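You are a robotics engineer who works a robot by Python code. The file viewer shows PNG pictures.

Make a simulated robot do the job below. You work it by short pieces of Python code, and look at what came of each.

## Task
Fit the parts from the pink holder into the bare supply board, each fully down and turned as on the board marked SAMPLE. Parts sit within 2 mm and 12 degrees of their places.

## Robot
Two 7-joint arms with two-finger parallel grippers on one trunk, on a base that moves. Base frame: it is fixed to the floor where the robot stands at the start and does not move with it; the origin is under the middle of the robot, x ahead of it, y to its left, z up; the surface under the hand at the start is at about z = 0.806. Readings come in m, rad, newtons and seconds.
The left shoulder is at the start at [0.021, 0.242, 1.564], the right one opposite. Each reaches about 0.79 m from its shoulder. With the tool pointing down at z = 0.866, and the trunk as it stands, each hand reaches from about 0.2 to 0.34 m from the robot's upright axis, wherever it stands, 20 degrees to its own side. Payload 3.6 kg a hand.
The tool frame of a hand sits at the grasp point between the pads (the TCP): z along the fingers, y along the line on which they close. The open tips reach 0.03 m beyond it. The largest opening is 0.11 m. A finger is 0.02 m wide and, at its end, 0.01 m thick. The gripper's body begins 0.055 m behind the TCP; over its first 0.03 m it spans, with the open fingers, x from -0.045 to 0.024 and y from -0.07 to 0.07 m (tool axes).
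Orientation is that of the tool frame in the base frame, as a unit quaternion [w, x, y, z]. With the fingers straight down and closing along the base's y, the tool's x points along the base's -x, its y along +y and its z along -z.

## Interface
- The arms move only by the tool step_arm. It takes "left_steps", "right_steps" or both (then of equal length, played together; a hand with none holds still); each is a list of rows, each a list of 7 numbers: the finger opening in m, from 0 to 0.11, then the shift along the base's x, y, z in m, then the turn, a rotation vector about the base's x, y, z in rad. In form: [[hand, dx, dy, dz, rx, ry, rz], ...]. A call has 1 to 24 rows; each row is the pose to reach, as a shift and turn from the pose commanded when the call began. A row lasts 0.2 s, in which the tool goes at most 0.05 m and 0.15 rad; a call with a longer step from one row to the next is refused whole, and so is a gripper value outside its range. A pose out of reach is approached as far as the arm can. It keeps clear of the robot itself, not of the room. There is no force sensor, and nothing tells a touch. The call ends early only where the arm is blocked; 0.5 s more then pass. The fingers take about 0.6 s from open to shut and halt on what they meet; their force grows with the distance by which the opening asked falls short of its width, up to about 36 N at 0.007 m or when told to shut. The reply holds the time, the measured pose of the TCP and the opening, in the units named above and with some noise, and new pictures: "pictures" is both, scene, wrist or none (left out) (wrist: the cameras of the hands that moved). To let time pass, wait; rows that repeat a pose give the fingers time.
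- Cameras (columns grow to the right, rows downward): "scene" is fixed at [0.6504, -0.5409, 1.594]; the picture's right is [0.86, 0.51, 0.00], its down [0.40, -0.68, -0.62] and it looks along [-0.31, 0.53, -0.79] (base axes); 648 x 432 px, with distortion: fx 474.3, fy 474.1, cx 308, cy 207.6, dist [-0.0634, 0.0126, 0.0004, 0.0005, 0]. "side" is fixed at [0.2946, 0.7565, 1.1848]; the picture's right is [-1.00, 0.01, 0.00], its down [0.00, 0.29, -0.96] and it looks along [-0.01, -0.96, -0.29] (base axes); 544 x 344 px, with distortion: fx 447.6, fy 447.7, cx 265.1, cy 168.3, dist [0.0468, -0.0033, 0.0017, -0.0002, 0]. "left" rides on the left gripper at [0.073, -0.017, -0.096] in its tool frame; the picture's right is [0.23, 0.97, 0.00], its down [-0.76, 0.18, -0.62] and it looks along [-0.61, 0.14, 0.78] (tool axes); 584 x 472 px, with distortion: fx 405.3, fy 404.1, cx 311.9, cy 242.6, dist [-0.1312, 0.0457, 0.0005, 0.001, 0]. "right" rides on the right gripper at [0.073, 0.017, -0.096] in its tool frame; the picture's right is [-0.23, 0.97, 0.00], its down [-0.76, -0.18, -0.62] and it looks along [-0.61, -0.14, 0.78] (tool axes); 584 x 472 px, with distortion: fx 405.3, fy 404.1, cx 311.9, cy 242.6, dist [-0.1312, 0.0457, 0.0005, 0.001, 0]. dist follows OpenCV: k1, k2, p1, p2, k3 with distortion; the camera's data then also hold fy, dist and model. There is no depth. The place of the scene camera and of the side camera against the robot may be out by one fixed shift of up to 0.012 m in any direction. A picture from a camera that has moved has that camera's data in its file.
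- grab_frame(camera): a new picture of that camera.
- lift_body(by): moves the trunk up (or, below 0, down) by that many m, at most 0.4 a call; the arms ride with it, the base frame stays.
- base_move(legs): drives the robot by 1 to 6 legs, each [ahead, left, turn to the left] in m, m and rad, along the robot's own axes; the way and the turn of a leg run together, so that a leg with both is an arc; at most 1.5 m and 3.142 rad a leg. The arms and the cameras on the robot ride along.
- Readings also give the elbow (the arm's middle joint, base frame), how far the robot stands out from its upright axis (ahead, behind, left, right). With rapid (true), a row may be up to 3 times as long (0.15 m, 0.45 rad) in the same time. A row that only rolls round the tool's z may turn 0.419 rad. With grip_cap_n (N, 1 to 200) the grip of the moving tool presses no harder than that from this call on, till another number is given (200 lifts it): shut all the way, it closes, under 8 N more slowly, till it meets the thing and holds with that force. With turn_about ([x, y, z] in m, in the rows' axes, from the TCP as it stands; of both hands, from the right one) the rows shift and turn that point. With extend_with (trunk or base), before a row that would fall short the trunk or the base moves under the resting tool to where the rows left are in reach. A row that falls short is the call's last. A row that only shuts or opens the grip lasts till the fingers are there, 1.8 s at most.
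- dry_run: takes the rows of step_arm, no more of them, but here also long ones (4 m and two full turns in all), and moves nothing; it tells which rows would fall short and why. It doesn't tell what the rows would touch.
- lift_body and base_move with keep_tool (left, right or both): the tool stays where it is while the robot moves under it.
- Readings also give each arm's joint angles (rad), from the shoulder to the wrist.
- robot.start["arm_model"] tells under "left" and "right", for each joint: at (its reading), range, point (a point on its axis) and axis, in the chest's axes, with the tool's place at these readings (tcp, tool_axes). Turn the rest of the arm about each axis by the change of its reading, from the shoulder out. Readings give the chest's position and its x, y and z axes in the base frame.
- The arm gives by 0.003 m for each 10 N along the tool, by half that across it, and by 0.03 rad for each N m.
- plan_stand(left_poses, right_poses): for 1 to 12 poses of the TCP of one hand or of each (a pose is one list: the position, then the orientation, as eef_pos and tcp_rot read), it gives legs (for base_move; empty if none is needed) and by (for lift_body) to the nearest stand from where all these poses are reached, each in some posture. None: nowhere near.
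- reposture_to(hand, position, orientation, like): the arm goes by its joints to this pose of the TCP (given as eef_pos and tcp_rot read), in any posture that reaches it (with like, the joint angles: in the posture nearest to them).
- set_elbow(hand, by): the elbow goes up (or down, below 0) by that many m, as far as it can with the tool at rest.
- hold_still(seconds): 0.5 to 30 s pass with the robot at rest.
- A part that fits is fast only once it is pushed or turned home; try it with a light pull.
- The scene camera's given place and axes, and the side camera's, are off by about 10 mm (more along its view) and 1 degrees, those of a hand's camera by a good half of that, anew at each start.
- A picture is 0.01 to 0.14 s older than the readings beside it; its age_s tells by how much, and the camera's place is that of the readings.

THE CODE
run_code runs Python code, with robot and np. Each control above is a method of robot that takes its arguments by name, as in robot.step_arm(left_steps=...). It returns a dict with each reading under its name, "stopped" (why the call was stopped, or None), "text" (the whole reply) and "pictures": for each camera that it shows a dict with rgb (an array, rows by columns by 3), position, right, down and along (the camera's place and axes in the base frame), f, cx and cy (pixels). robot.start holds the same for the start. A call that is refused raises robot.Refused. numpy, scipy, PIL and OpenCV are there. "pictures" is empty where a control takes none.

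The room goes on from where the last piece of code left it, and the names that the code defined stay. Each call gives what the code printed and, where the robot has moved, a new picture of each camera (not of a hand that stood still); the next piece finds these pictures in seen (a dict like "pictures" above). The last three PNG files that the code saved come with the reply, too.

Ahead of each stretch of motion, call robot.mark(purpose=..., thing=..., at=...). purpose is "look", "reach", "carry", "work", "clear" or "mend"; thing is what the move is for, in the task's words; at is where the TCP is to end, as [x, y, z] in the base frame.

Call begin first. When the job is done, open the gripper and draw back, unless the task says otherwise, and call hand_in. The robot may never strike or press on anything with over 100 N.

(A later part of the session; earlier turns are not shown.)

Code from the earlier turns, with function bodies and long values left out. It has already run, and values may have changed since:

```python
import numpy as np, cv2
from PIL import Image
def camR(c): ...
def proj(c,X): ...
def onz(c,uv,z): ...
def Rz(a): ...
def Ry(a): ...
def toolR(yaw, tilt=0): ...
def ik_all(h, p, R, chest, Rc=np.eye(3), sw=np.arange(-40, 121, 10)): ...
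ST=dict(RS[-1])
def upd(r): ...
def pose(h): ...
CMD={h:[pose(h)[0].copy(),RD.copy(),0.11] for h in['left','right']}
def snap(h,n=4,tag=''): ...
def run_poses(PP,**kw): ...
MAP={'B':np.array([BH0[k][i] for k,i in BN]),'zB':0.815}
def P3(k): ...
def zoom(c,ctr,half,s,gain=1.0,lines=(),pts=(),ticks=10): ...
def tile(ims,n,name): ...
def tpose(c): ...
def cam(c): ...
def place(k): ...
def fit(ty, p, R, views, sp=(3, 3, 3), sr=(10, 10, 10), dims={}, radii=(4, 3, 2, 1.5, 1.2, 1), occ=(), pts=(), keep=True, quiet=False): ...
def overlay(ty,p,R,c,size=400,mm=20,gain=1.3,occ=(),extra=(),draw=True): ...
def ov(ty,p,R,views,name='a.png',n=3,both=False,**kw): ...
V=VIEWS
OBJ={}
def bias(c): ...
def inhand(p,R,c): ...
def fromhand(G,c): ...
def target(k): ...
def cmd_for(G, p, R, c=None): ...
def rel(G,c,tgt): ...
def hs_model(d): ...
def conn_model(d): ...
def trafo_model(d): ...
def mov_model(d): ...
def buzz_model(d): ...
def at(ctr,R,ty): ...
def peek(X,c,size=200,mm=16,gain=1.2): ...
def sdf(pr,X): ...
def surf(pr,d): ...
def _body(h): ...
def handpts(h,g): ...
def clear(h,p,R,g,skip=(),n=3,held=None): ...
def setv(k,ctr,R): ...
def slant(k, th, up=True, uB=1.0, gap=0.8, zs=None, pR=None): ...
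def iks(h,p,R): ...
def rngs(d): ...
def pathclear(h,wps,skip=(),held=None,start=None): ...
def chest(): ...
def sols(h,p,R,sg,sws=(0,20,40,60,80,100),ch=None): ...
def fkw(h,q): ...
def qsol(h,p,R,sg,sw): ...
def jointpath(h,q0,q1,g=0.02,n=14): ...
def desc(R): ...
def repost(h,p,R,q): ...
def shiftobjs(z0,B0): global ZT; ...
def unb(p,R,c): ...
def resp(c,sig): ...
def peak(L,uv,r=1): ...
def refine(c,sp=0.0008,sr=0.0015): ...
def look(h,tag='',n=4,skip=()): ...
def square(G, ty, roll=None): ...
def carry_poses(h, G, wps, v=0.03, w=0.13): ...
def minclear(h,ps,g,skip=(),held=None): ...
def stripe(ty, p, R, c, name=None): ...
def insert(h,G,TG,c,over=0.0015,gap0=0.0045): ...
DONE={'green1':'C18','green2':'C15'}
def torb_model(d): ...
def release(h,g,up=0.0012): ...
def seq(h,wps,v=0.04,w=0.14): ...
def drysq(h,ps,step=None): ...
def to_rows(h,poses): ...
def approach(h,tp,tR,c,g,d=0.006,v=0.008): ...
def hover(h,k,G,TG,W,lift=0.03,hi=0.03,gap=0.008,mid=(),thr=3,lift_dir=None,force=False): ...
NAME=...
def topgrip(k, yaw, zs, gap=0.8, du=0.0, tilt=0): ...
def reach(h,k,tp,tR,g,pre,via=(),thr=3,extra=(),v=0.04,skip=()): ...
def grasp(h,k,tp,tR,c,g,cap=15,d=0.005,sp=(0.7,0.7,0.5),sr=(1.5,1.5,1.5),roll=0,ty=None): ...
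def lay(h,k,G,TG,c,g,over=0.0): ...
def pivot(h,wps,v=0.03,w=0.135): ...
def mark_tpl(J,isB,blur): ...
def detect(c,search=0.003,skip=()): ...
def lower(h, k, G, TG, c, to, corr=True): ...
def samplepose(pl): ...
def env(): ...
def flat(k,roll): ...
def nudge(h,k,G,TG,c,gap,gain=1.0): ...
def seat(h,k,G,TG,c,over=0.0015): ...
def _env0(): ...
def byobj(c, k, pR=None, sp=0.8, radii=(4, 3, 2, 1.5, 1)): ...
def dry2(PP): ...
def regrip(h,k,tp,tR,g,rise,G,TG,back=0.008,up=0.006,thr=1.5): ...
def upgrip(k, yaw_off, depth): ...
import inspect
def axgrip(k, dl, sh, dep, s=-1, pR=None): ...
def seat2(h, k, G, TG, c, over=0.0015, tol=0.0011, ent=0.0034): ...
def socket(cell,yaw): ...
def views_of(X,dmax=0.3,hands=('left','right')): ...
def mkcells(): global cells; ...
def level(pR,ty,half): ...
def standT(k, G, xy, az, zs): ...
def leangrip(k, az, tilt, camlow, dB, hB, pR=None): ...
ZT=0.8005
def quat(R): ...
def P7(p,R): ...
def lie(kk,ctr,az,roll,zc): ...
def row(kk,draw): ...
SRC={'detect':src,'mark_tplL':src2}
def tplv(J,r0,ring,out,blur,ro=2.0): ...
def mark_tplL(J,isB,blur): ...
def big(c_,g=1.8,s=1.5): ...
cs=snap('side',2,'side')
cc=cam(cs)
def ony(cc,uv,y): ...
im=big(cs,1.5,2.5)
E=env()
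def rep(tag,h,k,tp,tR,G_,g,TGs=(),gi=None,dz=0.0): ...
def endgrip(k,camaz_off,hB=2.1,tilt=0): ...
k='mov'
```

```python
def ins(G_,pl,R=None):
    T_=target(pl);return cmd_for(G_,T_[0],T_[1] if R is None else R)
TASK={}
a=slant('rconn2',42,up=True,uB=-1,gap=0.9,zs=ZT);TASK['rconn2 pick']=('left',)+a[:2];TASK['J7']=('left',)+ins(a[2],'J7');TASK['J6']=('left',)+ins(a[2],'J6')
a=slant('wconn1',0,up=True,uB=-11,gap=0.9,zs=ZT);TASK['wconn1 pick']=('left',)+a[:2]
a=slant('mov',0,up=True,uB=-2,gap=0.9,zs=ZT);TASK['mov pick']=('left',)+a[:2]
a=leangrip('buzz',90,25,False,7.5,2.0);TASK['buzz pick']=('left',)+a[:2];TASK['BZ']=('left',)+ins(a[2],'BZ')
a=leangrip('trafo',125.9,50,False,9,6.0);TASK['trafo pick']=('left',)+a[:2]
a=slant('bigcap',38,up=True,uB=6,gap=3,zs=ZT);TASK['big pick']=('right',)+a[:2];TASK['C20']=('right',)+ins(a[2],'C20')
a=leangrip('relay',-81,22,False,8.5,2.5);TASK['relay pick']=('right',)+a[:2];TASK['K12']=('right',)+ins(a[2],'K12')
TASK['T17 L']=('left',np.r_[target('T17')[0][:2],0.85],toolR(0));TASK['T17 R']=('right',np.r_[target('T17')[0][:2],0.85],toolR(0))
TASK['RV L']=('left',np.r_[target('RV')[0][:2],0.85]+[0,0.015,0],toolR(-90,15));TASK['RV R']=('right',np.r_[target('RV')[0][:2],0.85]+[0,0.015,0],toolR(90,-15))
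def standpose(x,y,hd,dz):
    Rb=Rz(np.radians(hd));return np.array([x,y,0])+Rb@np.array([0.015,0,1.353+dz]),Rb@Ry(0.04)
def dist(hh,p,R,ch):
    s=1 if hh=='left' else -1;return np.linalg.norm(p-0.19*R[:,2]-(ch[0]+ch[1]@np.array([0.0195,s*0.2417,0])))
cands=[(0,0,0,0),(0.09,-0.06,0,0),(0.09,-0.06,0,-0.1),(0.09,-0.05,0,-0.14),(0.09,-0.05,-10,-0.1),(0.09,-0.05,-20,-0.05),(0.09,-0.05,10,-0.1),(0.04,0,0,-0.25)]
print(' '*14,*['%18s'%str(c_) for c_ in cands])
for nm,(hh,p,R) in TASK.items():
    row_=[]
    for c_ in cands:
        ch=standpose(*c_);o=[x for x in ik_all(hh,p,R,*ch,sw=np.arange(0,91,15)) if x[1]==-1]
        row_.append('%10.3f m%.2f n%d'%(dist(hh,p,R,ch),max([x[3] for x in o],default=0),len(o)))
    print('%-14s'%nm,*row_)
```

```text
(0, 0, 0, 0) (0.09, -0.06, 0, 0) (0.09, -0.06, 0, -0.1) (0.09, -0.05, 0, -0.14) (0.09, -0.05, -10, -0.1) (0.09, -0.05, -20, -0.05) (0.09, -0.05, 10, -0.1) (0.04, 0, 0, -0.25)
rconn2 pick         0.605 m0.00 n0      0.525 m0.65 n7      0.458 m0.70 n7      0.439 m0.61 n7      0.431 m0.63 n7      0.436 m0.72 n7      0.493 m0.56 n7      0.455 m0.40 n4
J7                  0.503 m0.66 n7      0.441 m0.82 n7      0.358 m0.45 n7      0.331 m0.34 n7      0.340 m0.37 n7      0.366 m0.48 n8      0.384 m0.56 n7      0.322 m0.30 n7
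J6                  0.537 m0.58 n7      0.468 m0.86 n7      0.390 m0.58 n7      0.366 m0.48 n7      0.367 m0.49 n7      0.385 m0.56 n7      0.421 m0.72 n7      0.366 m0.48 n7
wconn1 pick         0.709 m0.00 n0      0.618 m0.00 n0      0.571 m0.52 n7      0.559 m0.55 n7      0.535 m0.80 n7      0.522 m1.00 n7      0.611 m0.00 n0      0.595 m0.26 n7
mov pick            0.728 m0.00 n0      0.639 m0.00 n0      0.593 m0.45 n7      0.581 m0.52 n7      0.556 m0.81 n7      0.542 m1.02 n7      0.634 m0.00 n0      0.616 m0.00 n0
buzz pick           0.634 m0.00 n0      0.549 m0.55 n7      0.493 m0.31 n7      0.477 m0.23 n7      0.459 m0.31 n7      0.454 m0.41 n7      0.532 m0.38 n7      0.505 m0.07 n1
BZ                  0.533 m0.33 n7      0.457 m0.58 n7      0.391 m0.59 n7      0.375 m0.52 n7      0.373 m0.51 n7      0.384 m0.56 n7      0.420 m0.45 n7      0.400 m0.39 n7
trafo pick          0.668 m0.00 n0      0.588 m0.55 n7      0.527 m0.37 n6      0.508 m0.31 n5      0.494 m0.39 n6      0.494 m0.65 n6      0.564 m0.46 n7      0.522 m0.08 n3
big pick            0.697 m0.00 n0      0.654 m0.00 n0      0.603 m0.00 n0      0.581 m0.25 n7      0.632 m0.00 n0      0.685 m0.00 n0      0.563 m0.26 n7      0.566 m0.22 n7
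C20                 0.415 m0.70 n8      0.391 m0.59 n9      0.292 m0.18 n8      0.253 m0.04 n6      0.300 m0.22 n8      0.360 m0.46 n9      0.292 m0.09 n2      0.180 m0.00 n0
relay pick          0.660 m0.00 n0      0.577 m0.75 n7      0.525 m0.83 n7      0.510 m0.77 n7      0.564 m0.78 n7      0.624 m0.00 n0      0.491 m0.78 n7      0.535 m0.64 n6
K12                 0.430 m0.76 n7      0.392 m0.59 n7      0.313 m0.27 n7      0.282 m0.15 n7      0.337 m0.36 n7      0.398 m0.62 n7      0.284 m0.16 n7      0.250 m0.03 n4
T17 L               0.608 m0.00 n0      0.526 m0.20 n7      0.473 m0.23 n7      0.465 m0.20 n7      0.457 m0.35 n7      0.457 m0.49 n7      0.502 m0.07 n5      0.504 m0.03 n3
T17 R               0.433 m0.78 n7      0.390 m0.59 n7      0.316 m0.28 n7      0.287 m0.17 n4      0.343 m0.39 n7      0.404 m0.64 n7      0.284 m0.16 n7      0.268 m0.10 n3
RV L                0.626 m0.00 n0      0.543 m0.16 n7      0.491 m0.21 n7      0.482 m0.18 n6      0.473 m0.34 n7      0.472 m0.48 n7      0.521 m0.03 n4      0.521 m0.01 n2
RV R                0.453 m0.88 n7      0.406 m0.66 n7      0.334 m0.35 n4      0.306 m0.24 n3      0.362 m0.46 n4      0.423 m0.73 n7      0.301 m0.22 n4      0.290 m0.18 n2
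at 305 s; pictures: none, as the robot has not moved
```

```python
chA=standpose(0.09,-0.06,-12,-0.09)
for up in (True,False):
    a=slant('rconn2',42,up=up,uB=-1,gap=0.9,zs=ZT);print('up',up,clear('left',a[0],a[1],0.019,('rconn2',),2));sols('left',a[0],a[1],-1,(0,30,60),chA);print('  J7');sols('left',*ins(a[2],'J7'),-1,(0,30,60),chA)
    print('  J6');sols('left',*ins(a[2],'J6'),-1,(0,30,60),chA)
for up in (True,False):
    a=slant('mov',0,up=up,uB=-2,gap=0.9,zs=ZT);print('mov',desc(a[1]));sols('left',a[0],a[1],-1,(0,30,60),chA)
    a=slant('wconn1',0,up=up,uB=-11,gap=0.9,zs=ZT);print('wconn1',desc(a[1]));sols('left',a[0],a[1],-1,(0,30,60),chA)
print(onz(cam(V[160]),np.array([258.,14]),0.03))
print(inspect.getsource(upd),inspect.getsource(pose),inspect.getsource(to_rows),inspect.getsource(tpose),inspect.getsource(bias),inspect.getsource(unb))
```

```text
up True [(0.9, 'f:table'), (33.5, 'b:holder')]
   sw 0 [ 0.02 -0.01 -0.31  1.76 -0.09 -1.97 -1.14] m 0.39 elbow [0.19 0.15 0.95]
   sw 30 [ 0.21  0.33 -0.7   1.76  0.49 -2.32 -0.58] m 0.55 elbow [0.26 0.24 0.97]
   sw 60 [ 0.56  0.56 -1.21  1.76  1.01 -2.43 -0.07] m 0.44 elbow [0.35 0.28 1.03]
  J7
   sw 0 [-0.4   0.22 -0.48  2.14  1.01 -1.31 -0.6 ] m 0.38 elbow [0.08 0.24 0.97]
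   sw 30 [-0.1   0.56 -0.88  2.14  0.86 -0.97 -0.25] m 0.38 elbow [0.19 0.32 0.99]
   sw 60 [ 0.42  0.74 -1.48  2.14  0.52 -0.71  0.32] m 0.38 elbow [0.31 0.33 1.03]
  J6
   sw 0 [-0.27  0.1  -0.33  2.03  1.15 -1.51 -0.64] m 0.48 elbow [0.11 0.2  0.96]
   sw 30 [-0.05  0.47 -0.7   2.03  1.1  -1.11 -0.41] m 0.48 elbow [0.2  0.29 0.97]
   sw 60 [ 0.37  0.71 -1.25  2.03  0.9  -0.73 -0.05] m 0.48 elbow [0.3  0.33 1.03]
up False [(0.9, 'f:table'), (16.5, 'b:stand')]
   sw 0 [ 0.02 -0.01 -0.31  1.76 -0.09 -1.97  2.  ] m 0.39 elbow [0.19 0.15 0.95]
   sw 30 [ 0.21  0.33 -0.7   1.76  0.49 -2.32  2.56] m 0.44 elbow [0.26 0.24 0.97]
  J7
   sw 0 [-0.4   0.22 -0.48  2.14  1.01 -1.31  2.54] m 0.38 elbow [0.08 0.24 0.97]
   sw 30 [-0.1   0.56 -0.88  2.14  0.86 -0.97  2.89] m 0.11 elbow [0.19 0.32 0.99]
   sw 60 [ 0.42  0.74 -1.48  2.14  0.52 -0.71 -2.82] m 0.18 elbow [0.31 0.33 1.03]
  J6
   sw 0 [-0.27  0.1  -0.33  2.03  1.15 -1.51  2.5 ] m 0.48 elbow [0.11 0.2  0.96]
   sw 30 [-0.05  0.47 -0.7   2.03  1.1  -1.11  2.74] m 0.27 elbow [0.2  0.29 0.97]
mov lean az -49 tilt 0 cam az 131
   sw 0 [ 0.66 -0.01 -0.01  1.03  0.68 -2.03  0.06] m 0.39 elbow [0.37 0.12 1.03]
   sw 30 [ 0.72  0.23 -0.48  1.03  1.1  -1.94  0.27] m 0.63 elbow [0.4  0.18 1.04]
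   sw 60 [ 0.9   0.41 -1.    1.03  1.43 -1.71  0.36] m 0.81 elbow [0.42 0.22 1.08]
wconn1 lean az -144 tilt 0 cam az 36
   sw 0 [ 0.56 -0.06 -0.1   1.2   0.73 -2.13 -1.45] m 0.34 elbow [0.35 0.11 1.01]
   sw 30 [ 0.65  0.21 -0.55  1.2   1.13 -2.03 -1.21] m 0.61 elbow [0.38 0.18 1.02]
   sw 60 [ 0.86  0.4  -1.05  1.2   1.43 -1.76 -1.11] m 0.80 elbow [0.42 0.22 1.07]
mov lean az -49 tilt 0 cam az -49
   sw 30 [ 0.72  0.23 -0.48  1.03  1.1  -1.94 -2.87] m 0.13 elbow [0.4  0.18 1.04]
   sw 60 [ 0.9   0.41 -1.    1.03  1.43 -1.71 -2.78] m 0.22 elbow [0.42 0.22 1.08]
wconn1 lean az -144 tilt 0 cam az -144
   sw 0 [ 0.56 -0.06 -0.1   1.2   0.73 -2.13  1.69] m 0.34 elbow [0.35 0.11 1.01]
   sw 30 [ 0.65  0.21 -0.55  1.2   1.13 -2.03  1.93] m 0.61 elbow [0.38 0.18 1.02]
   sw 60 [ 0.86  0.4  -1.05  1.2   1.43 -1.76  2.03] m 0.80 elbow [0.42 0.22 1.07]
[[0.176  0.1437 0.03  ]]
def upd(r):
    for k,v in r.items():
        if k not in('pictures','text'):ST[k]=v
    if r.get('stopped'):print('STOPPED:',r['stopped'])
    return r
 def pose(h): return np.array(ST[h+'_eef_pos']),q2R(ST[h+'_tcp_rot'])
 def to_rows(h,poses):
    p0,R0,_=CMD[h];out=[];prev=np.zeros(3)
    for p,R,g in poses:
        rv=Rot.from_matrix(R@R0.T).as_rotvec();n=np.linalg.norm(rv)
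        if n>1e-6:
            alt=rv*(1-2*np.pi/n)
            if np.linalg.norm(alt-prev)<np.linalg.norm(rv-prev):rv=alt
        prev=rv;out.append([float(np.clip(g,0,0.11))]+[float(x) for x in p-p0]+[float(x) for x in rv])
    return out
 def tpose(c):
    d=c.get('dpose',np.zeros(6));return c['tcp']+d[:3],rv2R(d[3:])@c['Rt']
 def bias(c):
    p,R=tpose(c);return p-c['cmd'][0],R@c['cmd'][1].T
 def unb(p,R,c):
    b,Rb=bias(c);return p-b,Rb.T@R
at 305 s; pictures: none, as the robot has not moved
```

```python
h='left'
robot.mark(purpose='clear',thing=NAME['green3'],at=[0.33,0.0,0.92])
release(h,0.0155,up=0.0008);p_,R_,_=CMD[h]
ps=seq(h,[(p_+[-0.002,0.008,0.024],R_,0.0155),(np.array([0.32,-0.02,0.92]),toolR(-100,10),0.019)],v=0.03);print(minclear(h,ps,None))
if drysq(h,ps):
    run_poses({h:ps});c=look(h,'left before base move');pL=pose('left');pR_=pose('right')
    robot.mark(purpose='reach',thing='parts lying at the far side of the table',at=[0.52,0.11,0.83])
    r=upd(robot.base_move(legs=[[0.0958,-0.0503,-0.209]],keep_tool='right'));print(r['text'])
```

```text
left t 305.3 pos [ 0.2886 -0.1269  0.8454] err mm [-0.6 -0.  -0.8] rot err deg [ 0.05 -0.04  0.11] grip 0.0153 q [0.099, -0.044, -0.852, 1.417, 0.682, -1.037, -0.351] chest [0.0155, -0.0002, 1.353]
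[(15.6, 'f:hs2', '1/7'), (16.1, 'f:green3', '1/7'), (21.0, 'f:rconn1', '1/7'), (27.2, 'f:board', '1/7')]
dry: every row is in reach
left t 307.3 pos [ 0.3197 -0.0204  0.9197] err mm [-0.3 -0.4 -0.3] rot err deg [-0.11 -0.05 -0.01] grip 0.0193 q [0.321, 0.031, -0.843, 1.684, 1.114, -2.142, -0.091] chest [0.0156, -0.0002, 1.353]
v171 left 16 marks med 0.06 dp [0.75 0.77 1.06] sd [0.13 0.09 0.12] true-cmd [0.45 0.37 0.76] [-0.06 -0.09  0.03]
t: 310.2
left_eef_pos: [0.3999, -0.1452, 0.9198]
left_tcp_rot: [0.051, 0.825, 0.558, -0.072]
left_grip_width: 0.0193
left_joint angles: [0.321, 0.033, -0.843, 1.684, 1.112, -2.138, -0.093]
left_elbow: [0.2721, 0.1356, 1.0564]
right_eef_pos: [0.3314, -0.3803, 0.9393]
right_tcp_rot: [0.169, -0.255, 0.951, 0.044]
right_grip_width: 0.0258
right_joint angles: [0.274, 1.175, -0.977, 2.196, 1.002, -1.115, 0.6]
right_elbow: [0.0649, -0.5863, 1.218]
trunk travel left (down, up): [-0.467, 0.296]
robot x, y, heading: [0.0901, -0.0581, -0.208]
stands out: [0.382, 0.292, 0.309, 0.593]
chest position: [0.1058, -0.0634, 1.3529]
chest axes: [[0.9778, -0.206, -0.0396], [0.2062, 0.9785, 0.0002], [0.0387, -0.0084, 0.9992]]
at 310 s; pictures: scene, left, side
```

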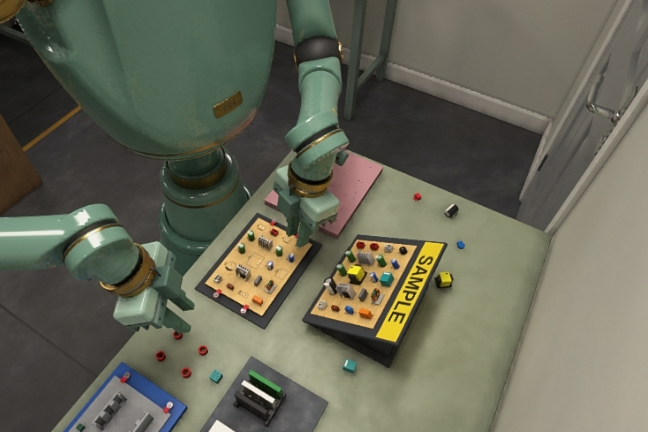

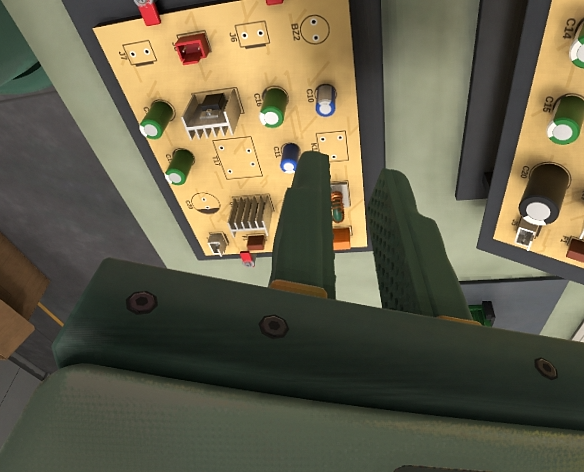

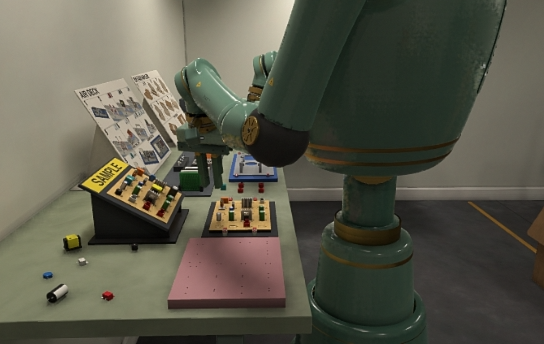

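```python
r=upd(robot.lift_body(by=-0.085,keep_tool='both'));print(r['text'])
for hh in ('left','right'):
    p,R=pose(hh);CMD[hh]=[p,R,CMD[hh][2]]
cl=snap('left',4,'after base');detect(cl,search=0.006);refine(cl,sp=0.003,sr=0.004)
cr=snap('right',4,'after base');detect(cr,search=0.006);refine(cr,sp=0.003,sr=0.004)
print(np.round(np.degrees(cl['dpose'][3:]),2),np.round(np.degrees(cr.get('dpose',np.zeros(6))[3:]),2))
```

```text
t: 312.0
left_eef_pos: [0.4011, -0.143, 0.9205]
left_tcp_rot: [0.051, 0.825, 0.558, -0.071]
left_grip_width: 0.0193
left_joint angles: [0.394, -0.016, -0.81, 1.927, 1.545, -2.705, 0.401]
left_elbow: [0.2983, 0.1143, 0.9766]
right_eef_pos: [0.3317, -0.3803, 0.9395]
right_tcp_rot: [0.169, -0.255, 0.951, 0.043]
right_grip_width: 0.0258
right_joint angles: [0.38, 1.346, -0.883, 2.457, 1.194, -1.258, 0.731]
right_elbow: [0.0727, -0.6084, 1.1828]
trunk travel left (down, up): [-0.382, 0.381]
robot x, y, heading: [0.0901, -0.0581, -0.208]
stands out: [0.385, 0.292, 0.306, 0.61]
chest position: [0.1208, -0.0663, 1.2684]
chest axes: [[0.975, -0.2052, -0.0849], [0.206, 0.9786, 0.0002], [0.083, -0.0177, 0.9964]]
v172 left 13 marks med 0.07 dp [ 0.08 -1.74 -0.05] sd [0.21 0.18 0.24] true-cmd [ 0.08 -1.74 -0.05] [ 0.1   0.01 -0.02]
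v173 right 5 marks med 0.11 dp [-0.81  0.86  0.24] sd [0.62 0.38 0.88] true-cmd [-0.81  0.86  0.24] [ 0.08 -0.05  0.05]
[ 0.1   0.01 -0.02] [ 0.08 -0.05  0.05]
at 312 s; pictures: scene, side
```

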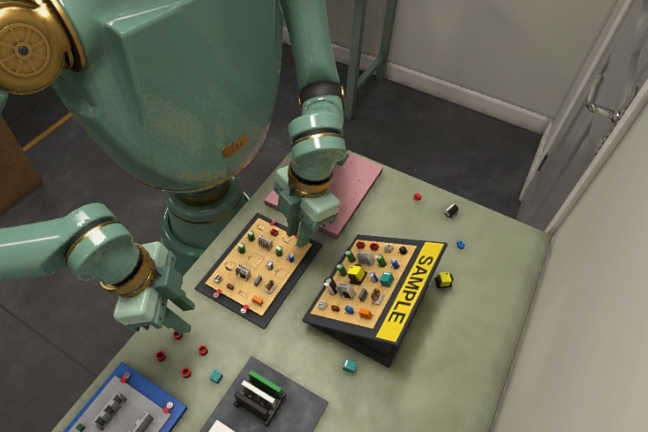

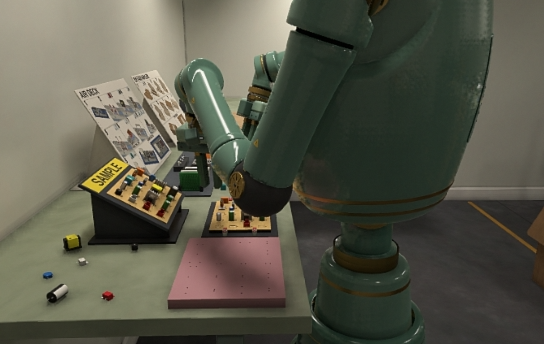

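```python
CMD['left'][0]=tpose(cl)[0];CMD['right'][0]=CMD['right'][0]+[-0.0005,0,0]
h='left';k='rconn2';TG=target('J7')
tp,tR,G_=slant(k,43,up=True,uB=-1,gap=0.6,zs=ZT);ip,iR=cmd_for(G_,*TG);print(clear(h,ip+[0,0,0.0022],iR,0.0165,(k,),3))
pre=tp-0.010*tR[:,2]+[0,0,0.012]
c=reach(h,k,tp,tR,0.021,pre,via=[(np.array([0.44,0.0,0.925]),toolR(-122,-12),0.021),(pre+[-0.006,-0.008,0.02],tR,0.021)],extra=[(tp+[0,0,0.05],tR,0),(ip+[0,0.02,0.04],iR,0),(ip,iR,0)])
if c is not None:
    ov('conn',*OBJ[k],[c],both=True,size=450,mm=14)
```

```text
[(1.1, 'f:clamps'), (1.2, 'f:board'), (5.2, 'f:rconn1')]
9 lean az -127 tilt 43 cam az 53 [(16.4, 'f:rconn2', '8/8'), (19.9, 'f:table', '8/8'), (46.3, 'b:holder', '8/8'), (51.5, 'f:stand', '1/8')]
dry: every row is in reach
left t 314.2 pos [0.5154 0.106  0.8495] err mm [-1.1  0.3  0.3] rot err deg [ 0.09 -0.01 -0.02] grip 0.0207 q [0.974, 0.604, -1.705, 1.862, 1.374, -2.445, 0.328] chest [0.1207, -0.0661, 1.2681]
v174: no marks
at 314 s; pictures: scene, left, side, a.png
```

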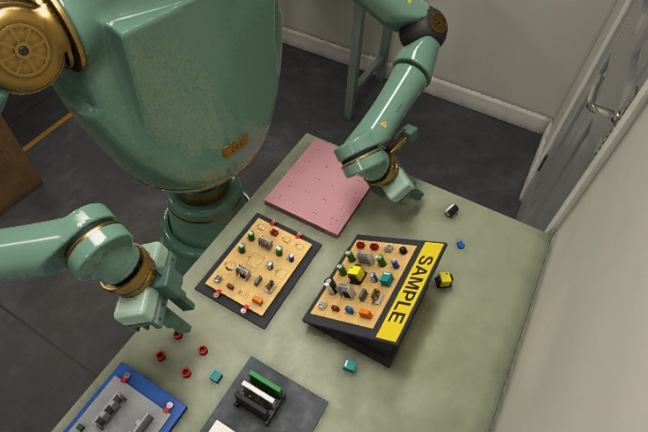

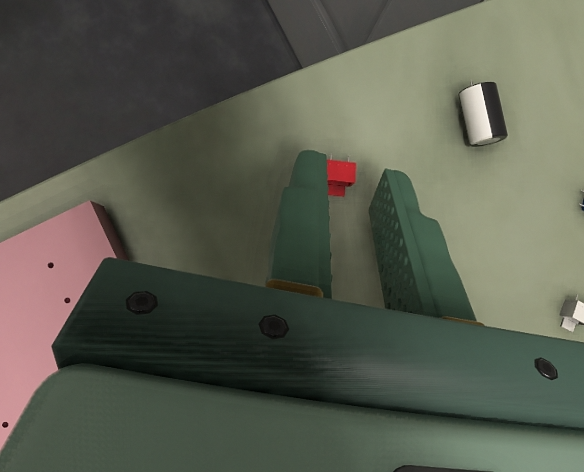

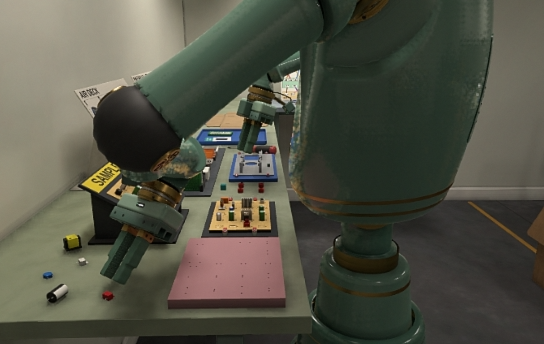

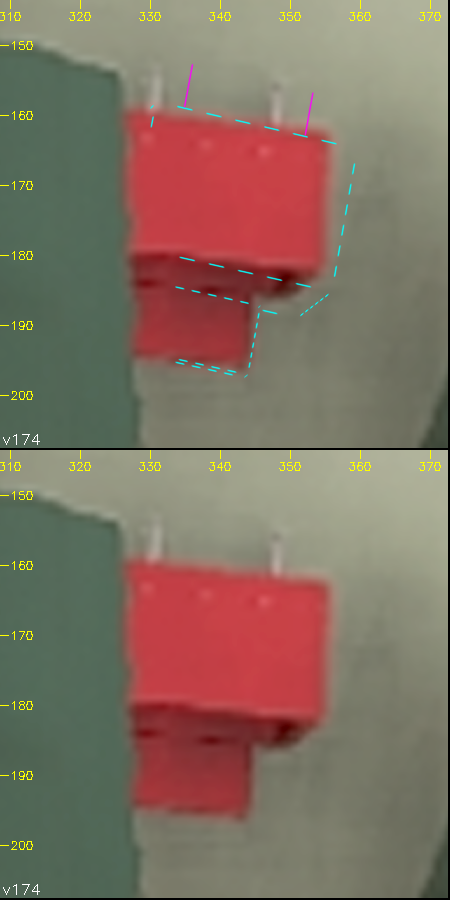

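```python
src=SRC['detect'].replace("if ok.sum()<3:return","if ok.sum()<2:return").replace("if len(M)<3:return","if len(M)<2:return").replace("(uv[:,0]>5)","(uv[:,0]>2)").replace("4<u[0]<579","3<u[0]<580");SRC['detect']=src;exec(src)
SRC['refine']=inspect.getsource(refine).replace("len(c['obs'])<3","len(c['obs'])<2");exec(SRC['refine'])
detect(c);refine(c);print(c['obs'])
pn=fit('conn',*OBJ[k],[c,V[120],V[137],V[6],V[1]],sp=(1.5,1.5,.15),sr=(.3,8,.3),radii=(4,3,2,1.5,1))
pn1=fit('conn',*pn,[c],sp=(1.5,1.5,.05),sr=(.1,8,.1),radii=(2,1.5,1))
pbig=fit('big',*OBJ['bigcap'],[c,V[119],V[1],V[0]],sp=(2,2,.3),sr=(3,3,8),dims={'D':.5,'H':1},radii=(4,3,2,1.5,1))
tile([overlay('conn',*pn1,c,size=450,mm=14),overlay('big',*pbig,c,size=450,mm=24),overlay('conn',*OBJ['wconn1'],c,size=450,mm=14)],3,'a.png')
```

```text
v174: no marks
{}
conn p [0.5365 0.1329 0.8048] up [-0.579 -0.815 -0.001] x [ 0.815 -0.579 -0.001] yaw -35.4 n 394 medres 0.20 {}
   moved [-0.23  0.37  0.04  0.03  2.02 -0.07] sd [0.14 0.08 0.12 0.29 1.16 0.29]
conn p [0.5353 0.1336 0.8048] up [-0.479 -0.878 -0.001] x [ 0.878 -0.479 -0.001] yaw -28.6 n 76 medres 0.30 {}
   moved [-0.54  0.19 -0.   -0.    6.71 -0.  ] sd [0.1  0.07 0.05 0.1  1.16 0.1 ]
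big p [0.6126 0.1381 0.8101] up [-0.249 -0.968 -0.028] x [ 0.873 -0.212 -0.438] yaw -13.7 n 415 medres 0.17 {'D': 17.05, 'H': 26.47}
   moved [-0.77 -0.53  0.1   0.65 -0.11  9.31] sd [0.2  0.13 0.2  0.5  0.76 1.13 0.18 0.15]
at 314 s; pictures: a.png
```

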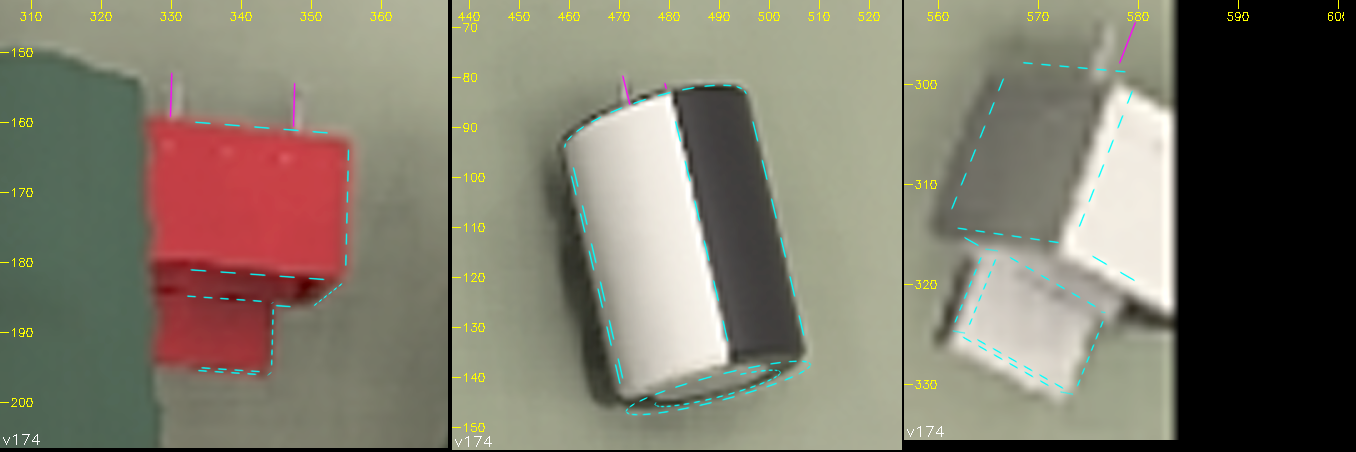

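```python
def blobs(c,rad=7):
    c.pop('dpose',None);cc=cam(c);X=P3('H');q=(X-cc['position'])@camR(cc);uv=proj(cc,X);im=c['rgb'].astype(float);obs={}
    for i,u in enumerate(uv):
        if q[i,2]<0.03 or abs(q[i,0]/q[i,2])>1 or abs(q[i,1]/q[i,2])>0.8 or not(2<u[0]<581 and 2<u[1]<469):continue
        x,y=np.round(u).astype(int);x0,y0=max(0,x-rad),max(0,y-rad);W=im[y0:y+rad+1,x0:x+rad+1];bg=np.median(W.reshape(-1,3),0)
        if not(bg[0]>bg[1]*1.15 and bg[0]>80):continue
        D=np.clip(1-W[...,0]/bg[0]-0.2,0,1)
        if D.max()<0.25 or D[0].max()>0.1 or D[-1].max()>0.1 or D[:,0].max()>0.1 or D[:,-1].max()>0.1:continue
        yy,xx=np.mgrid[:D.shape[0],:D.shape[1]];obs[('H',i)]=np.array([(D*xx).sum()/D.sum()+x0,(D*yy).sum()/D.sum()+y0])
    c['obs']=obs;refine(c)
blobs(c);print(c['obs'])
pn=fit('conn',*pn1,[c],sp=(1.5,1.5,.05),sr=(.1,8,.1),radii=(2,1.5,1))
pbig=fit('big',*pbig,[c,V[119],V[1],V[0]],sp=(2,2,.3),sr=(3,3,8),dims={'D':.3,'H':.5},radii=(3,2,1.5,1))
```

```text
v174: no marks
{}
conn p [0.5352 0.1336 0.8048] up [-0.475 -0.88  -0.001] x [ 0.88  -0.475 -0.001] yaw -28.4 n 76 medres 0.32 {}
   moved [-0.01  0.   -0.   -0.    0.27 -0.  ] sd [0.11 0.07 0.05 0.1  1.17 0.1 ]
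big p [0.6128 0.138  0.8098] up [-0.256 -0.967 -0.012] x [ 0.874 -0.226 -0.429] yaw -14.5 n 414 medres 0.18 {'D': 17.12, 'H': 26.28}
   moved [ 0.11 -0.05 -0.06 -0.65 -0.75  0.61] sd [0.2  0.13 0.2  0.51 0.76 1.14 0.16 0.15]
at 314 s; pictures: none, as the robot has not moved
```

```python
cc=cam(c);X=P3('H');uv=proj(cc,X);q=(X-cc['position'])@camR(cc)
for i,u in enumerate(uv):
    if -20<u[0]<200 and 150<u[1]<480: print(i,np.round(X[i],4),np.round(u,1),np.round(q[i]/q[i,2],2))
Image.fromarray(zoom(cc,(60,320),(70,130),3,1.0,pts=[u for u in uv if -10<u[0]<130 and 190<u[1]<450])).save('a.png')
```

```text
6 [0.4173 0.0601 0.816 ] [162.2 452.6] [-0.39  0.55  1.  ]
7 [0.4073 0.0601 0.816 ] [139.  464.5] [-0.45  0.58  1.  ]
8 [0.416  0.0942 0.816 ] [117.9 377. ] [-0.5   0.35  1.  ]
9 [0.4085 0.0942 0.816 ] [100.3 385.9] [-0.55  0.37  1.  ]
10 [0.4122 0.1288 0.816 ] [ 68.6 300.7] [-0.63  0.15  1.  ]
11 [0.4122 0.1438 0.816 ] [ 51.8 265.5] [-0.68  0.06  1.  ]
18 [0.3702 0.0916 0.816 ] [ 12.7 437.5] [-0.81  0.53  1.  ]
19 [0.3702 0.0966 0.816 ] [  6.4 425.8] [-0.82  0.49  1.  ]
at 314 s; pictures: a.png
```

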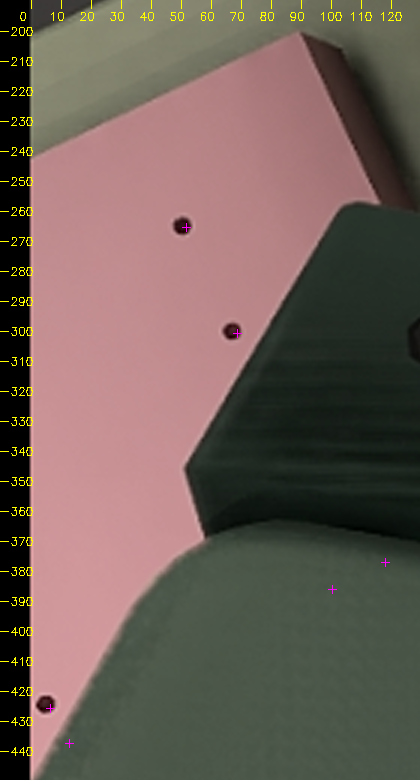

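```python
def blobs(c,rad=8,merge=False):
    old=dict(c.get('obs',{})) if merge else {}
    if not old:c.pop('dpose',None)
    cc=cam(c);X=P3('H');q=(X-cc['position'])@camR(cc);uv=proj(cc,X);im=c['rgb'].astype(float);obs={}
    for i,u in enumerate(uv):
        if q[i,2]<0.03 or abs(q[i,0]/q[i,2])>1 or abs(q[i,1]/q[i,2])>0.8 or not(2<u[0]<581 and 2<u[1]<469):continue
        x,y=np.round(u).astype(int);x0,y0=max(0,x-rad),max(0,y-rad);W=im[y0:y+rad+1,x0:x+rad+1];bg=np.median(W.reshape(-1,3),0)
        if not(bg[0]>bg[1]*1.15 and bg[0]>80):continue
        D=np.clip(1-W[...,0]/bg[0]-0.15,0,1);n,lab=cv2.connectedComponents((D>0.05).astype(np.uint8));yy,xx=np.mgrid[:D.shape[0],:D.shape[1]];cand=[]
        for j in range(1,n):
            m=lab==j
            if m[0].any() or m[-1].any() or m[:,0].any() or m[:,-1].any() or D[m].max()<0.2:continue
            cand.append(np.array([(D*m*xx).sum(),(D*m*yy).sum()])/(D*m).sum()+[x0,y0])
        if cand:
            b=min(cand,key=lambda v:np.linalg.norm(v-u))
            if np.linalg.norm(b-u)<5:obs[('H',i)]=b
    c['obs']={**obs,**old};refine(c)
blobs(c);print(c['obs'])
pn=fit('conn',*pn1,[c],sp=(1.5,1.5,.05),sr=(.1,8,.1),radii=(2,1.5,1))
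pbig=fit('big',*pbig,[c,V[119],V[1],V[0]],sp=(2,2,.3),sr=(3,3,8),dims={'D':.3,'H':.5},radii=(3,2,1.5,1))
fit('conn',*pn,[c,V[120],V[137],V[6],V[1]],sp=(1.5,1.5,1),sr=(.3,8,.3),radii=(2,1.5,1));
```

```text
v174 left 3 marks med 0.11 dp [ 0.77 -0.54  0.65] sd [0.14 0.16 0.33] true-cmd [-0.38 -0.26  0.92] [ 0.09 -0.    0.04]
{('H', 10): array([ 66.823 , 300.0193]), ('H', 11): array([ 50.3034, 264.8991]), ('H', 19): array([  4.7165, 424.3574])}
conn p [0.5362 0.1331 0.8048] up [-0.476 -0.88  -0.001] x [ 0.88  -0.476 -0.001] yaw -28.4 n 76 medres 0.30 {}
   moved [ 0.94 -0.45  0.   -0.    0.23 -0.  ] sd [0.11 0.07 0.05 0.1  1.18 0.1 ]
big p [0.6138 0.1377 0.81  ] up [-0.259 -0.965 -0.031] x [ 0.867 -0.218 -0.449] yaw -14.1 n 415 medres 0.16 {'D': 17.24, 'H': 25.86}
   moved [ 1.01 -0.27 -0.04  1.02  0.31 -1.25] sd [0.18 0.14 0.19 0.45 0.63 1.03 0.14 0.15]
conn p [0.5365 0.1329 0.8044] up [-0.498 -0.867 -0.001] x [ 0.867 -0.498 -0.001] yaw -29.9 n 383 medres 0.21 {}
   moved [ 0.19 -0.1  -0.35  0.02 -1.45 -0.02] sd [0.12 0.07 0.15 0.29 0.89 0.29]
at 314 s; pictures: none, as the robot has not moved
```

```python
def look(h,tag='',n=4,skip=()):
    c=snap(h,n,tag);detect(c,skip=skip)
    if len(c['obs'])<5:
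        o=dict(c['obs']);c['obs']=o
        if len(o)>=2: refine(c)
        blobs(c,merge=len(o)>=2)
    else: refine(c)
    return c
OBJ[k]=(np.array([0.5363,0.1330,0.8046]),pn[1]);OBJ['bigcap']=level(pbig,'big',ZT+0.0086)
tp,tR,G_=slant(k,43,up=True,uB=-1,gap=0.6,zs=0.8003)
cg,G,G0=grasp(h,k,tp,tR,c,0.0195,cap=18,d=0.005,sp=(.6,.6,.2),sr=(1,1,1))
ov('conn',*fromhand(G,cg),[cg],both=True,size=450,mm=14)
```

```text
left t 315.5 pos [0.5226 0.1092 0.8286] err mm [-1.3 -0.5 -0.1] rot err deg [0.26 0.05 0.34] grip 0.0194 q [0.949, 0.553, -1.67, 1.707, 1.412, -2.409, 0.379] chest [0.1206, -0.0662, 1.2681]
left t 316.3 pos [0.5228 0.1092 0.829 ] err mm [-1.1 -0.5  0.3] rot err deg [0.03 0.51 0.23] grip 0.0127 q [0.951, 0.555, -1.667, 1.707, 1.415, -2.403, 0.37] chest [0.1205, -0.0661, 1.2681]
v175: no marks
conn p [0.5354 0.1324 0.8046] up [-0.474 -0.881  0.001] x [ 0.881 -0.474 -0.006] yaw -28.3 n 45 medres 0.34 {}
   moved [-0.15 -0.97 -0.03 -0.08 -0.07  0.05] sd [0.17 0.11 0.2  0.89 0.89 0.99]
tool off [-0.86 -0.55  0.09] G [ 2.83  0.   35.88] G0 [ 3.54  0.   36.48]
at 316 s; pictures: scene, left, side, a.png
```

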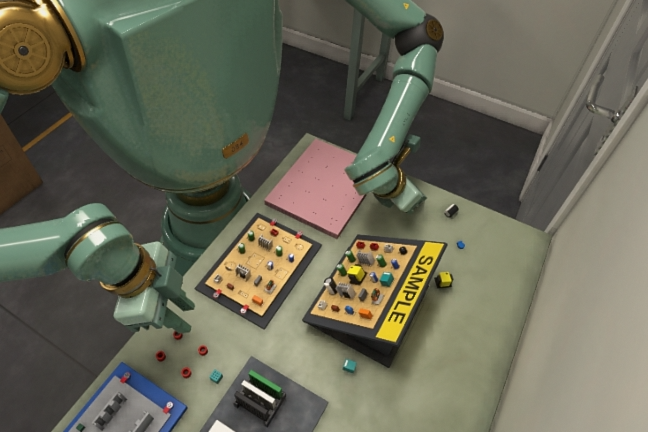

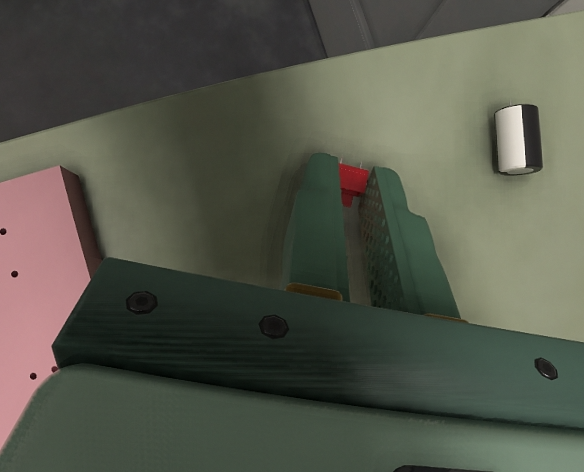

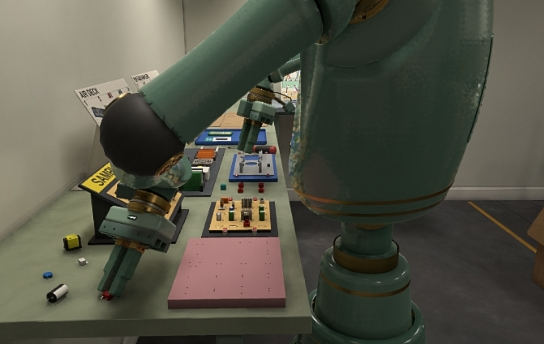

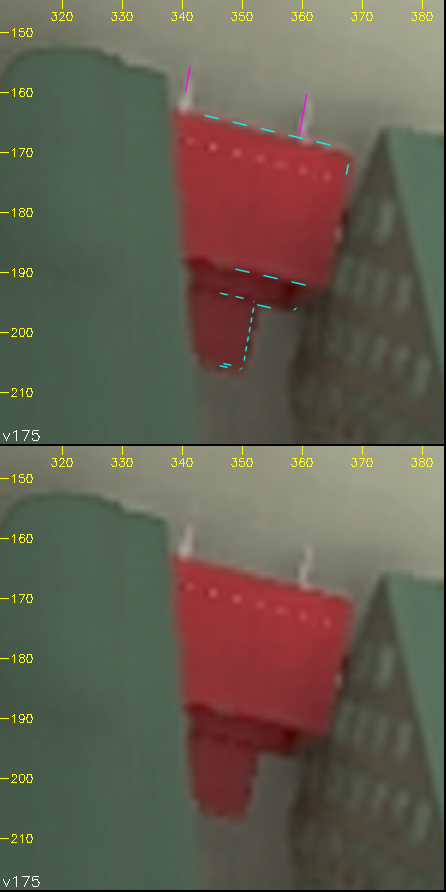

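```python
cc=cam(cg);uv=proj(cc,P3('H'))
for i in (8,9,10,11): print(i,np.round(uv[i],1))
def spot(c,u,r=4):
    x,y=np.round(u).astype(int);x0,y0=max(0,x-r),max(0,y-r);W=c['rgb'][y0:y+r+1,x0:x+r+1,0].astype(float);D=np.clip(1-W/np.percentile(W,75)-0.15,0,1);yy,xx=np.mgrid[:D.shape[0],:D.shape[1]];return np.array([(D*xx).sum()/D.sum()+x0,(D*yy).sum()/D.sum()+y0])
cg['obs']={('H',11):spot(cg,(3,231)),('H',10):spot(cg,(14,274)),('H',9):spot(cg,(33,376))};print(cg['obs']);refine(cg,sr=0.004);print(np.degrees(cg['dpose'][3:]))
G0=square(inhand(*OBJ[k],cg),'conn',0);pg=fit('conn',*fromhand(G0,cg),[cg],sp=(.6,.6,.2),sr=(1,1,1),radii=(3,2,1.5,1));G=square(inhand(*pg,cg),'conn',0)
print('tool off',np.round(tR.T@(tpose(cg)[0]-tp)*1e3,2),'G',np.round(G[0]*1e3,2),'G0',np.round(G0[0]*1e3,2),np.round(inhand(*pg,cg)[0]*1e3,2), clear(h,*tpose(cg),0.013,(k,),1))
```

```text
8 [ 58.6 366.2]
9 [ 37.2 373. ]
10 [ 18.3 271. ]
11 [  6.6 228.4]
{('H', 11): array([  2.6264, 231.2655]), ('H', 10): array([ 14.1311, 273.6929]), ('H', 9): array([ 32.7961, 375.8346])}
v175 left 3 marks med 0.08 dp [1.61 0.55 0.04] sd [0.16 0.29 0.44] true-cmd [0.48 0.05 0.31] [0.16 0.48 0.27]
[ 0.1316 -0.0297  0.0471]
conn p [0.537  0.1329 0.8046] up [-0.474 -0.88   0.005] x [ 0.88  -0.474 -0.007] yaw -28.3 n 45 medres 0.27 {}
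   moved [ 0.44  0.08  0.01 -0.29 -0.14  0.04] sd [0.17 0.11 0.2  0.9  0.9  0.99]
tool off [0.08 0.6  0.91] G [ 2.69  0.   35.88] G0 [ 2.51  0.   35.68] [ 2.69  0.36 35.88] [(-0.4, 'f:table')]
at 316 s; pictures: none, as the robot has not moved
```

```python
SRC['blobs']=inspect.getsource(blobs).replace('rad=8','rad=12').replace('<5:obs','<7.5:obs');exec(SRC['blobs'])
G=(G[0]+[0,0.0002,0],G[1]);ip,iR=cmd_for(G,*TG);print(clear(h,ip+[0,0,0.0022],iR,0.0165,(k,),3))
c=hover(h,k,G,TG,0.013,lift=0.045,hi=0.028,gap=0.0068,thr=2.5)
if c is not None:
    rel(G,c,TG);print(ST['left_grip_width']);ov('conn',*fromhand(G,c),[c],both=True,size=600,mm=16,extra=[np.array([np.r_[q,MAP['zB']],np.r_[q,MAP['zB']+0.0025]]) for q in place('J7')])
```

```text
[(0.9, 'f:board'), (1.4, 'f:clamps'), (5.4, 'f:rconn1')]
16 lean az 90 tilt 47 cam az 90 [(4.7, 'f:clamps', '16/16'), (5.5, 'f:board', '16/16'), (6.8, 'part:board', '16/16'), (7.2, 'f:rconn1', '16/16')]
dry: every row is in reach
left t 319.9 pos [ 0.2968 -0.0925  0.8472] err mm [ 0.5 -0.8  0.3] rot err deg [-0.24  0.22 -0.1 ] grip 0.0126 q [0.279, 0.714, -1.319, 2.176, 0.588, -0.813, 0.188] chest [0.1205, -0.0661, 1.2689]
v176 left 9 marks med 0.14 dp [0.02 0.1  0.29] sd [0.06 0.09 0.06] true-cmd [ 0.57 -0.66  0.55] [-0.19  0.22 -0.09]
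  part-target mm [ 0.43 -0.75  7.43] deg [-0.2  0.2 -0.1]
0.0126
at 320 s; pictures: scene, left, side, a.png
```

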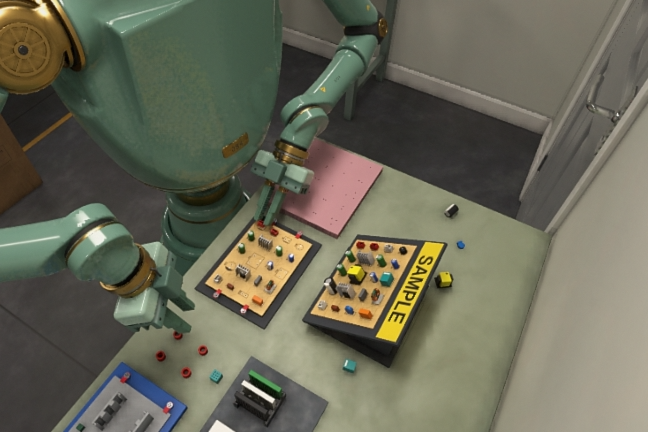

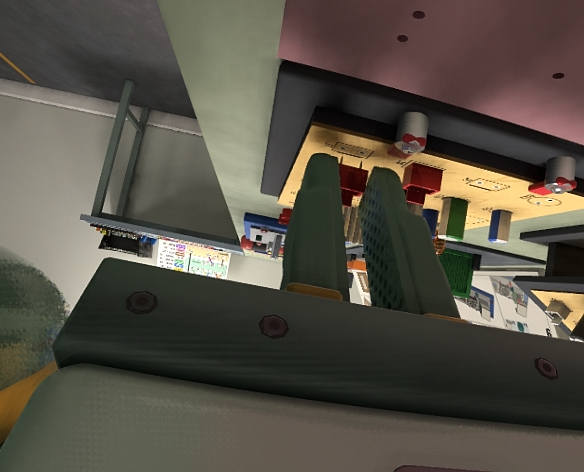

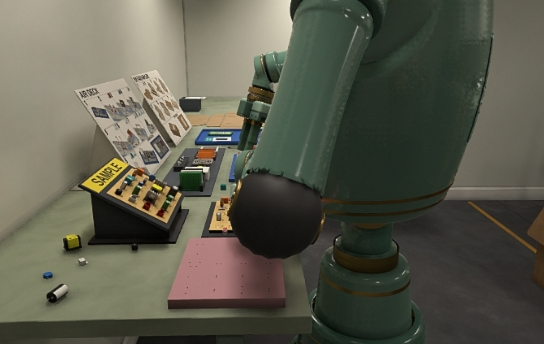

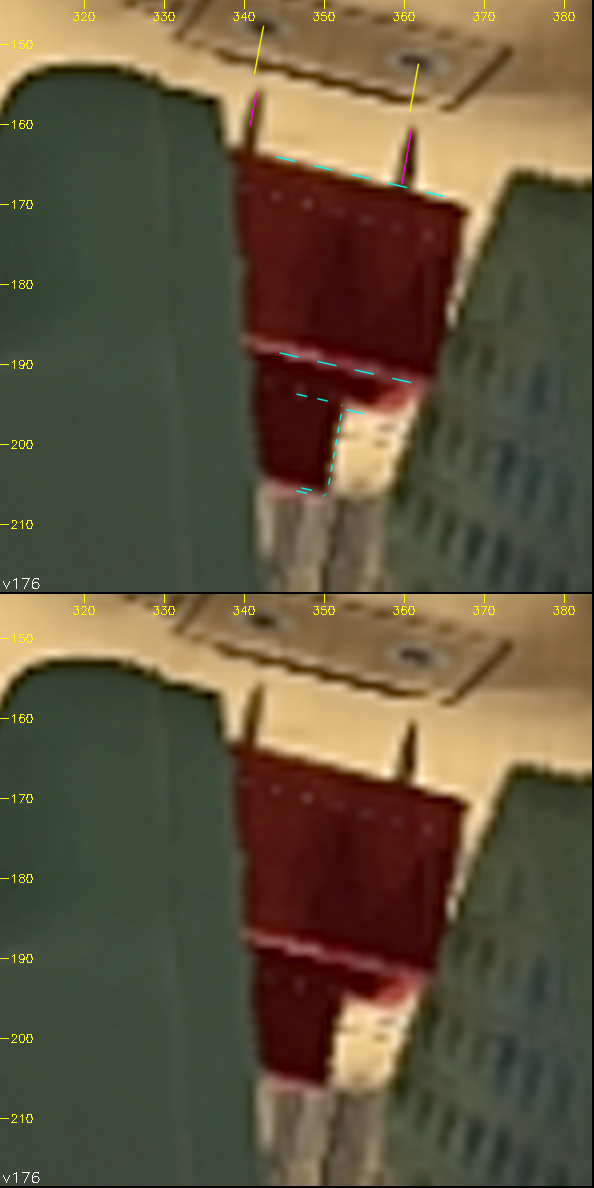

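```python
c,ok=seat2(h,k,G,TG,c,over=None);print(ok)
ov('conn',*fromhand(G,c),[c],both=True,size=500,mm=16,extra=[np.array([np.r_[q,MAP['zB']],np.r_[q,MAP['zB']+0.0025]]) for q in place('J7')])
```

```text
part-target mm [ 0.43 -0.75  7.43] deg [-0.2  0.2 -0.1]
left t 321.0 pos [ 0.2962 -0.0917  0.8429] err mm [ 0.3 -0.6  0.8] rot err deg [-0.13  0.12 -0.14] grip 0.0126 q [0.274, 0.712, -1.323, 2.159, 0.578, -0.796, 0.18] chest [0.1204, -0.0662, 1.2689]
v177 left 5 marks med 0.09 dp [-0.36  0.2  -0.91] sd [0.07 0.12 0.09] true-cmd [-0.03 -0.44 -0.12] [-0.1   0.15 -0.08]
  part-target mm [-0.51  0.19  1.89] deg [-0.1  0.2 -0.1]
True
at 321 s; pictures: scene, left, side, a.png
```

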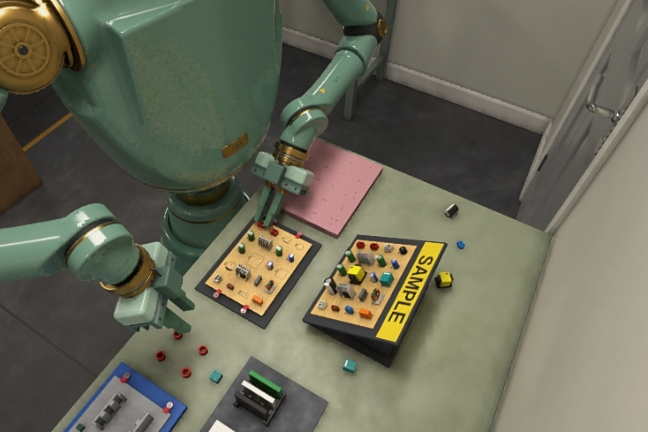

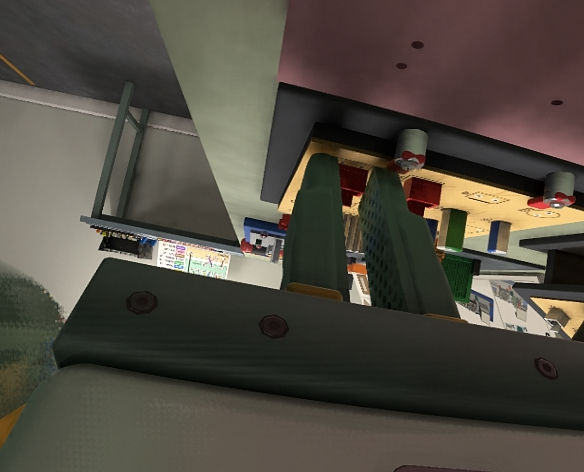

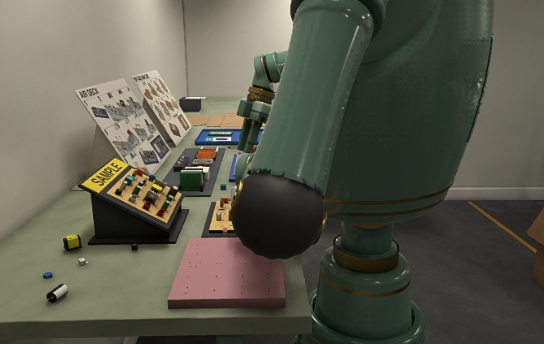

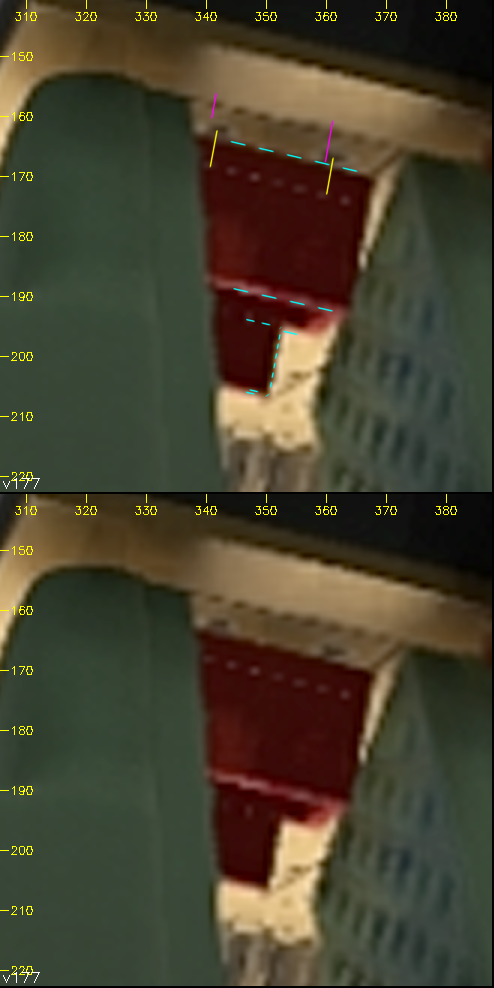

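```python
print(h, k, ST['left_grip_width'], CMD['left'][0], DONE.keys())
robot.mark(purpose='clear',thing=NAME[k],at=[float(x) for x in CMD[h][0]+[0,0.01,0.03]])
release(h,0.0165,up=0.0);c=look(h,k+' released',skip=(k,))
pn=fit('conn',*TG,[c],sp=(.7,.3,1.5),sr=(1.5,1.5,2),radii=(3,2,1.5,1));print('rel',np.round((pn[0]-TG[0])*1e3,2))
ov('conn',*TG,[c],both=True,size=500,mm=16)
```

```text
left rconn2 0.0126 [ 0.2959 -0.0911  0.8421] dict_keys(['green1', 'green2', 'toroid', 'bridge', 'hs1', 'rconn1', 'blue2', 'orange', 'hs2', 'blue1', 'brown', 'wconn2', 'green3'])
left t 322.0 pos [ 0.2963 -0.0915  0.843 ] err mm [ 0.4 -0.4  0.9] rot err deg [-0.13  0.18  0.01] grip 0.0161 q [0.274, 0.712, -1.323, 2.159, 0.581, -0.796, 0.18] chest [0.1204, -0.0661, 1.2689]
v178 left 5 marks med 0.07 dp [-0.3   0.25 -0.87] sd [0.07 0.12 0.09] true-cmd [ 0.13 -0.19  0.02] [-0.08  0.23 -0.05]
conn p [ 0.2969 -0.116   0.8135] up [ 0.014 -0.009  1.   ] x [ 1.     0.017 -0.014] yaw 1.0 n 90 medres 0.31 {}
   moved [ 0.54 -0.01 -0.12  0.55  0.8   0.98] sd [0.1  0.29 0.1  0.95 0.97 1.25]
rel [ 0.44  0.05 -0.12]
at 322 s; pictures: scene, left, side, a.png
```

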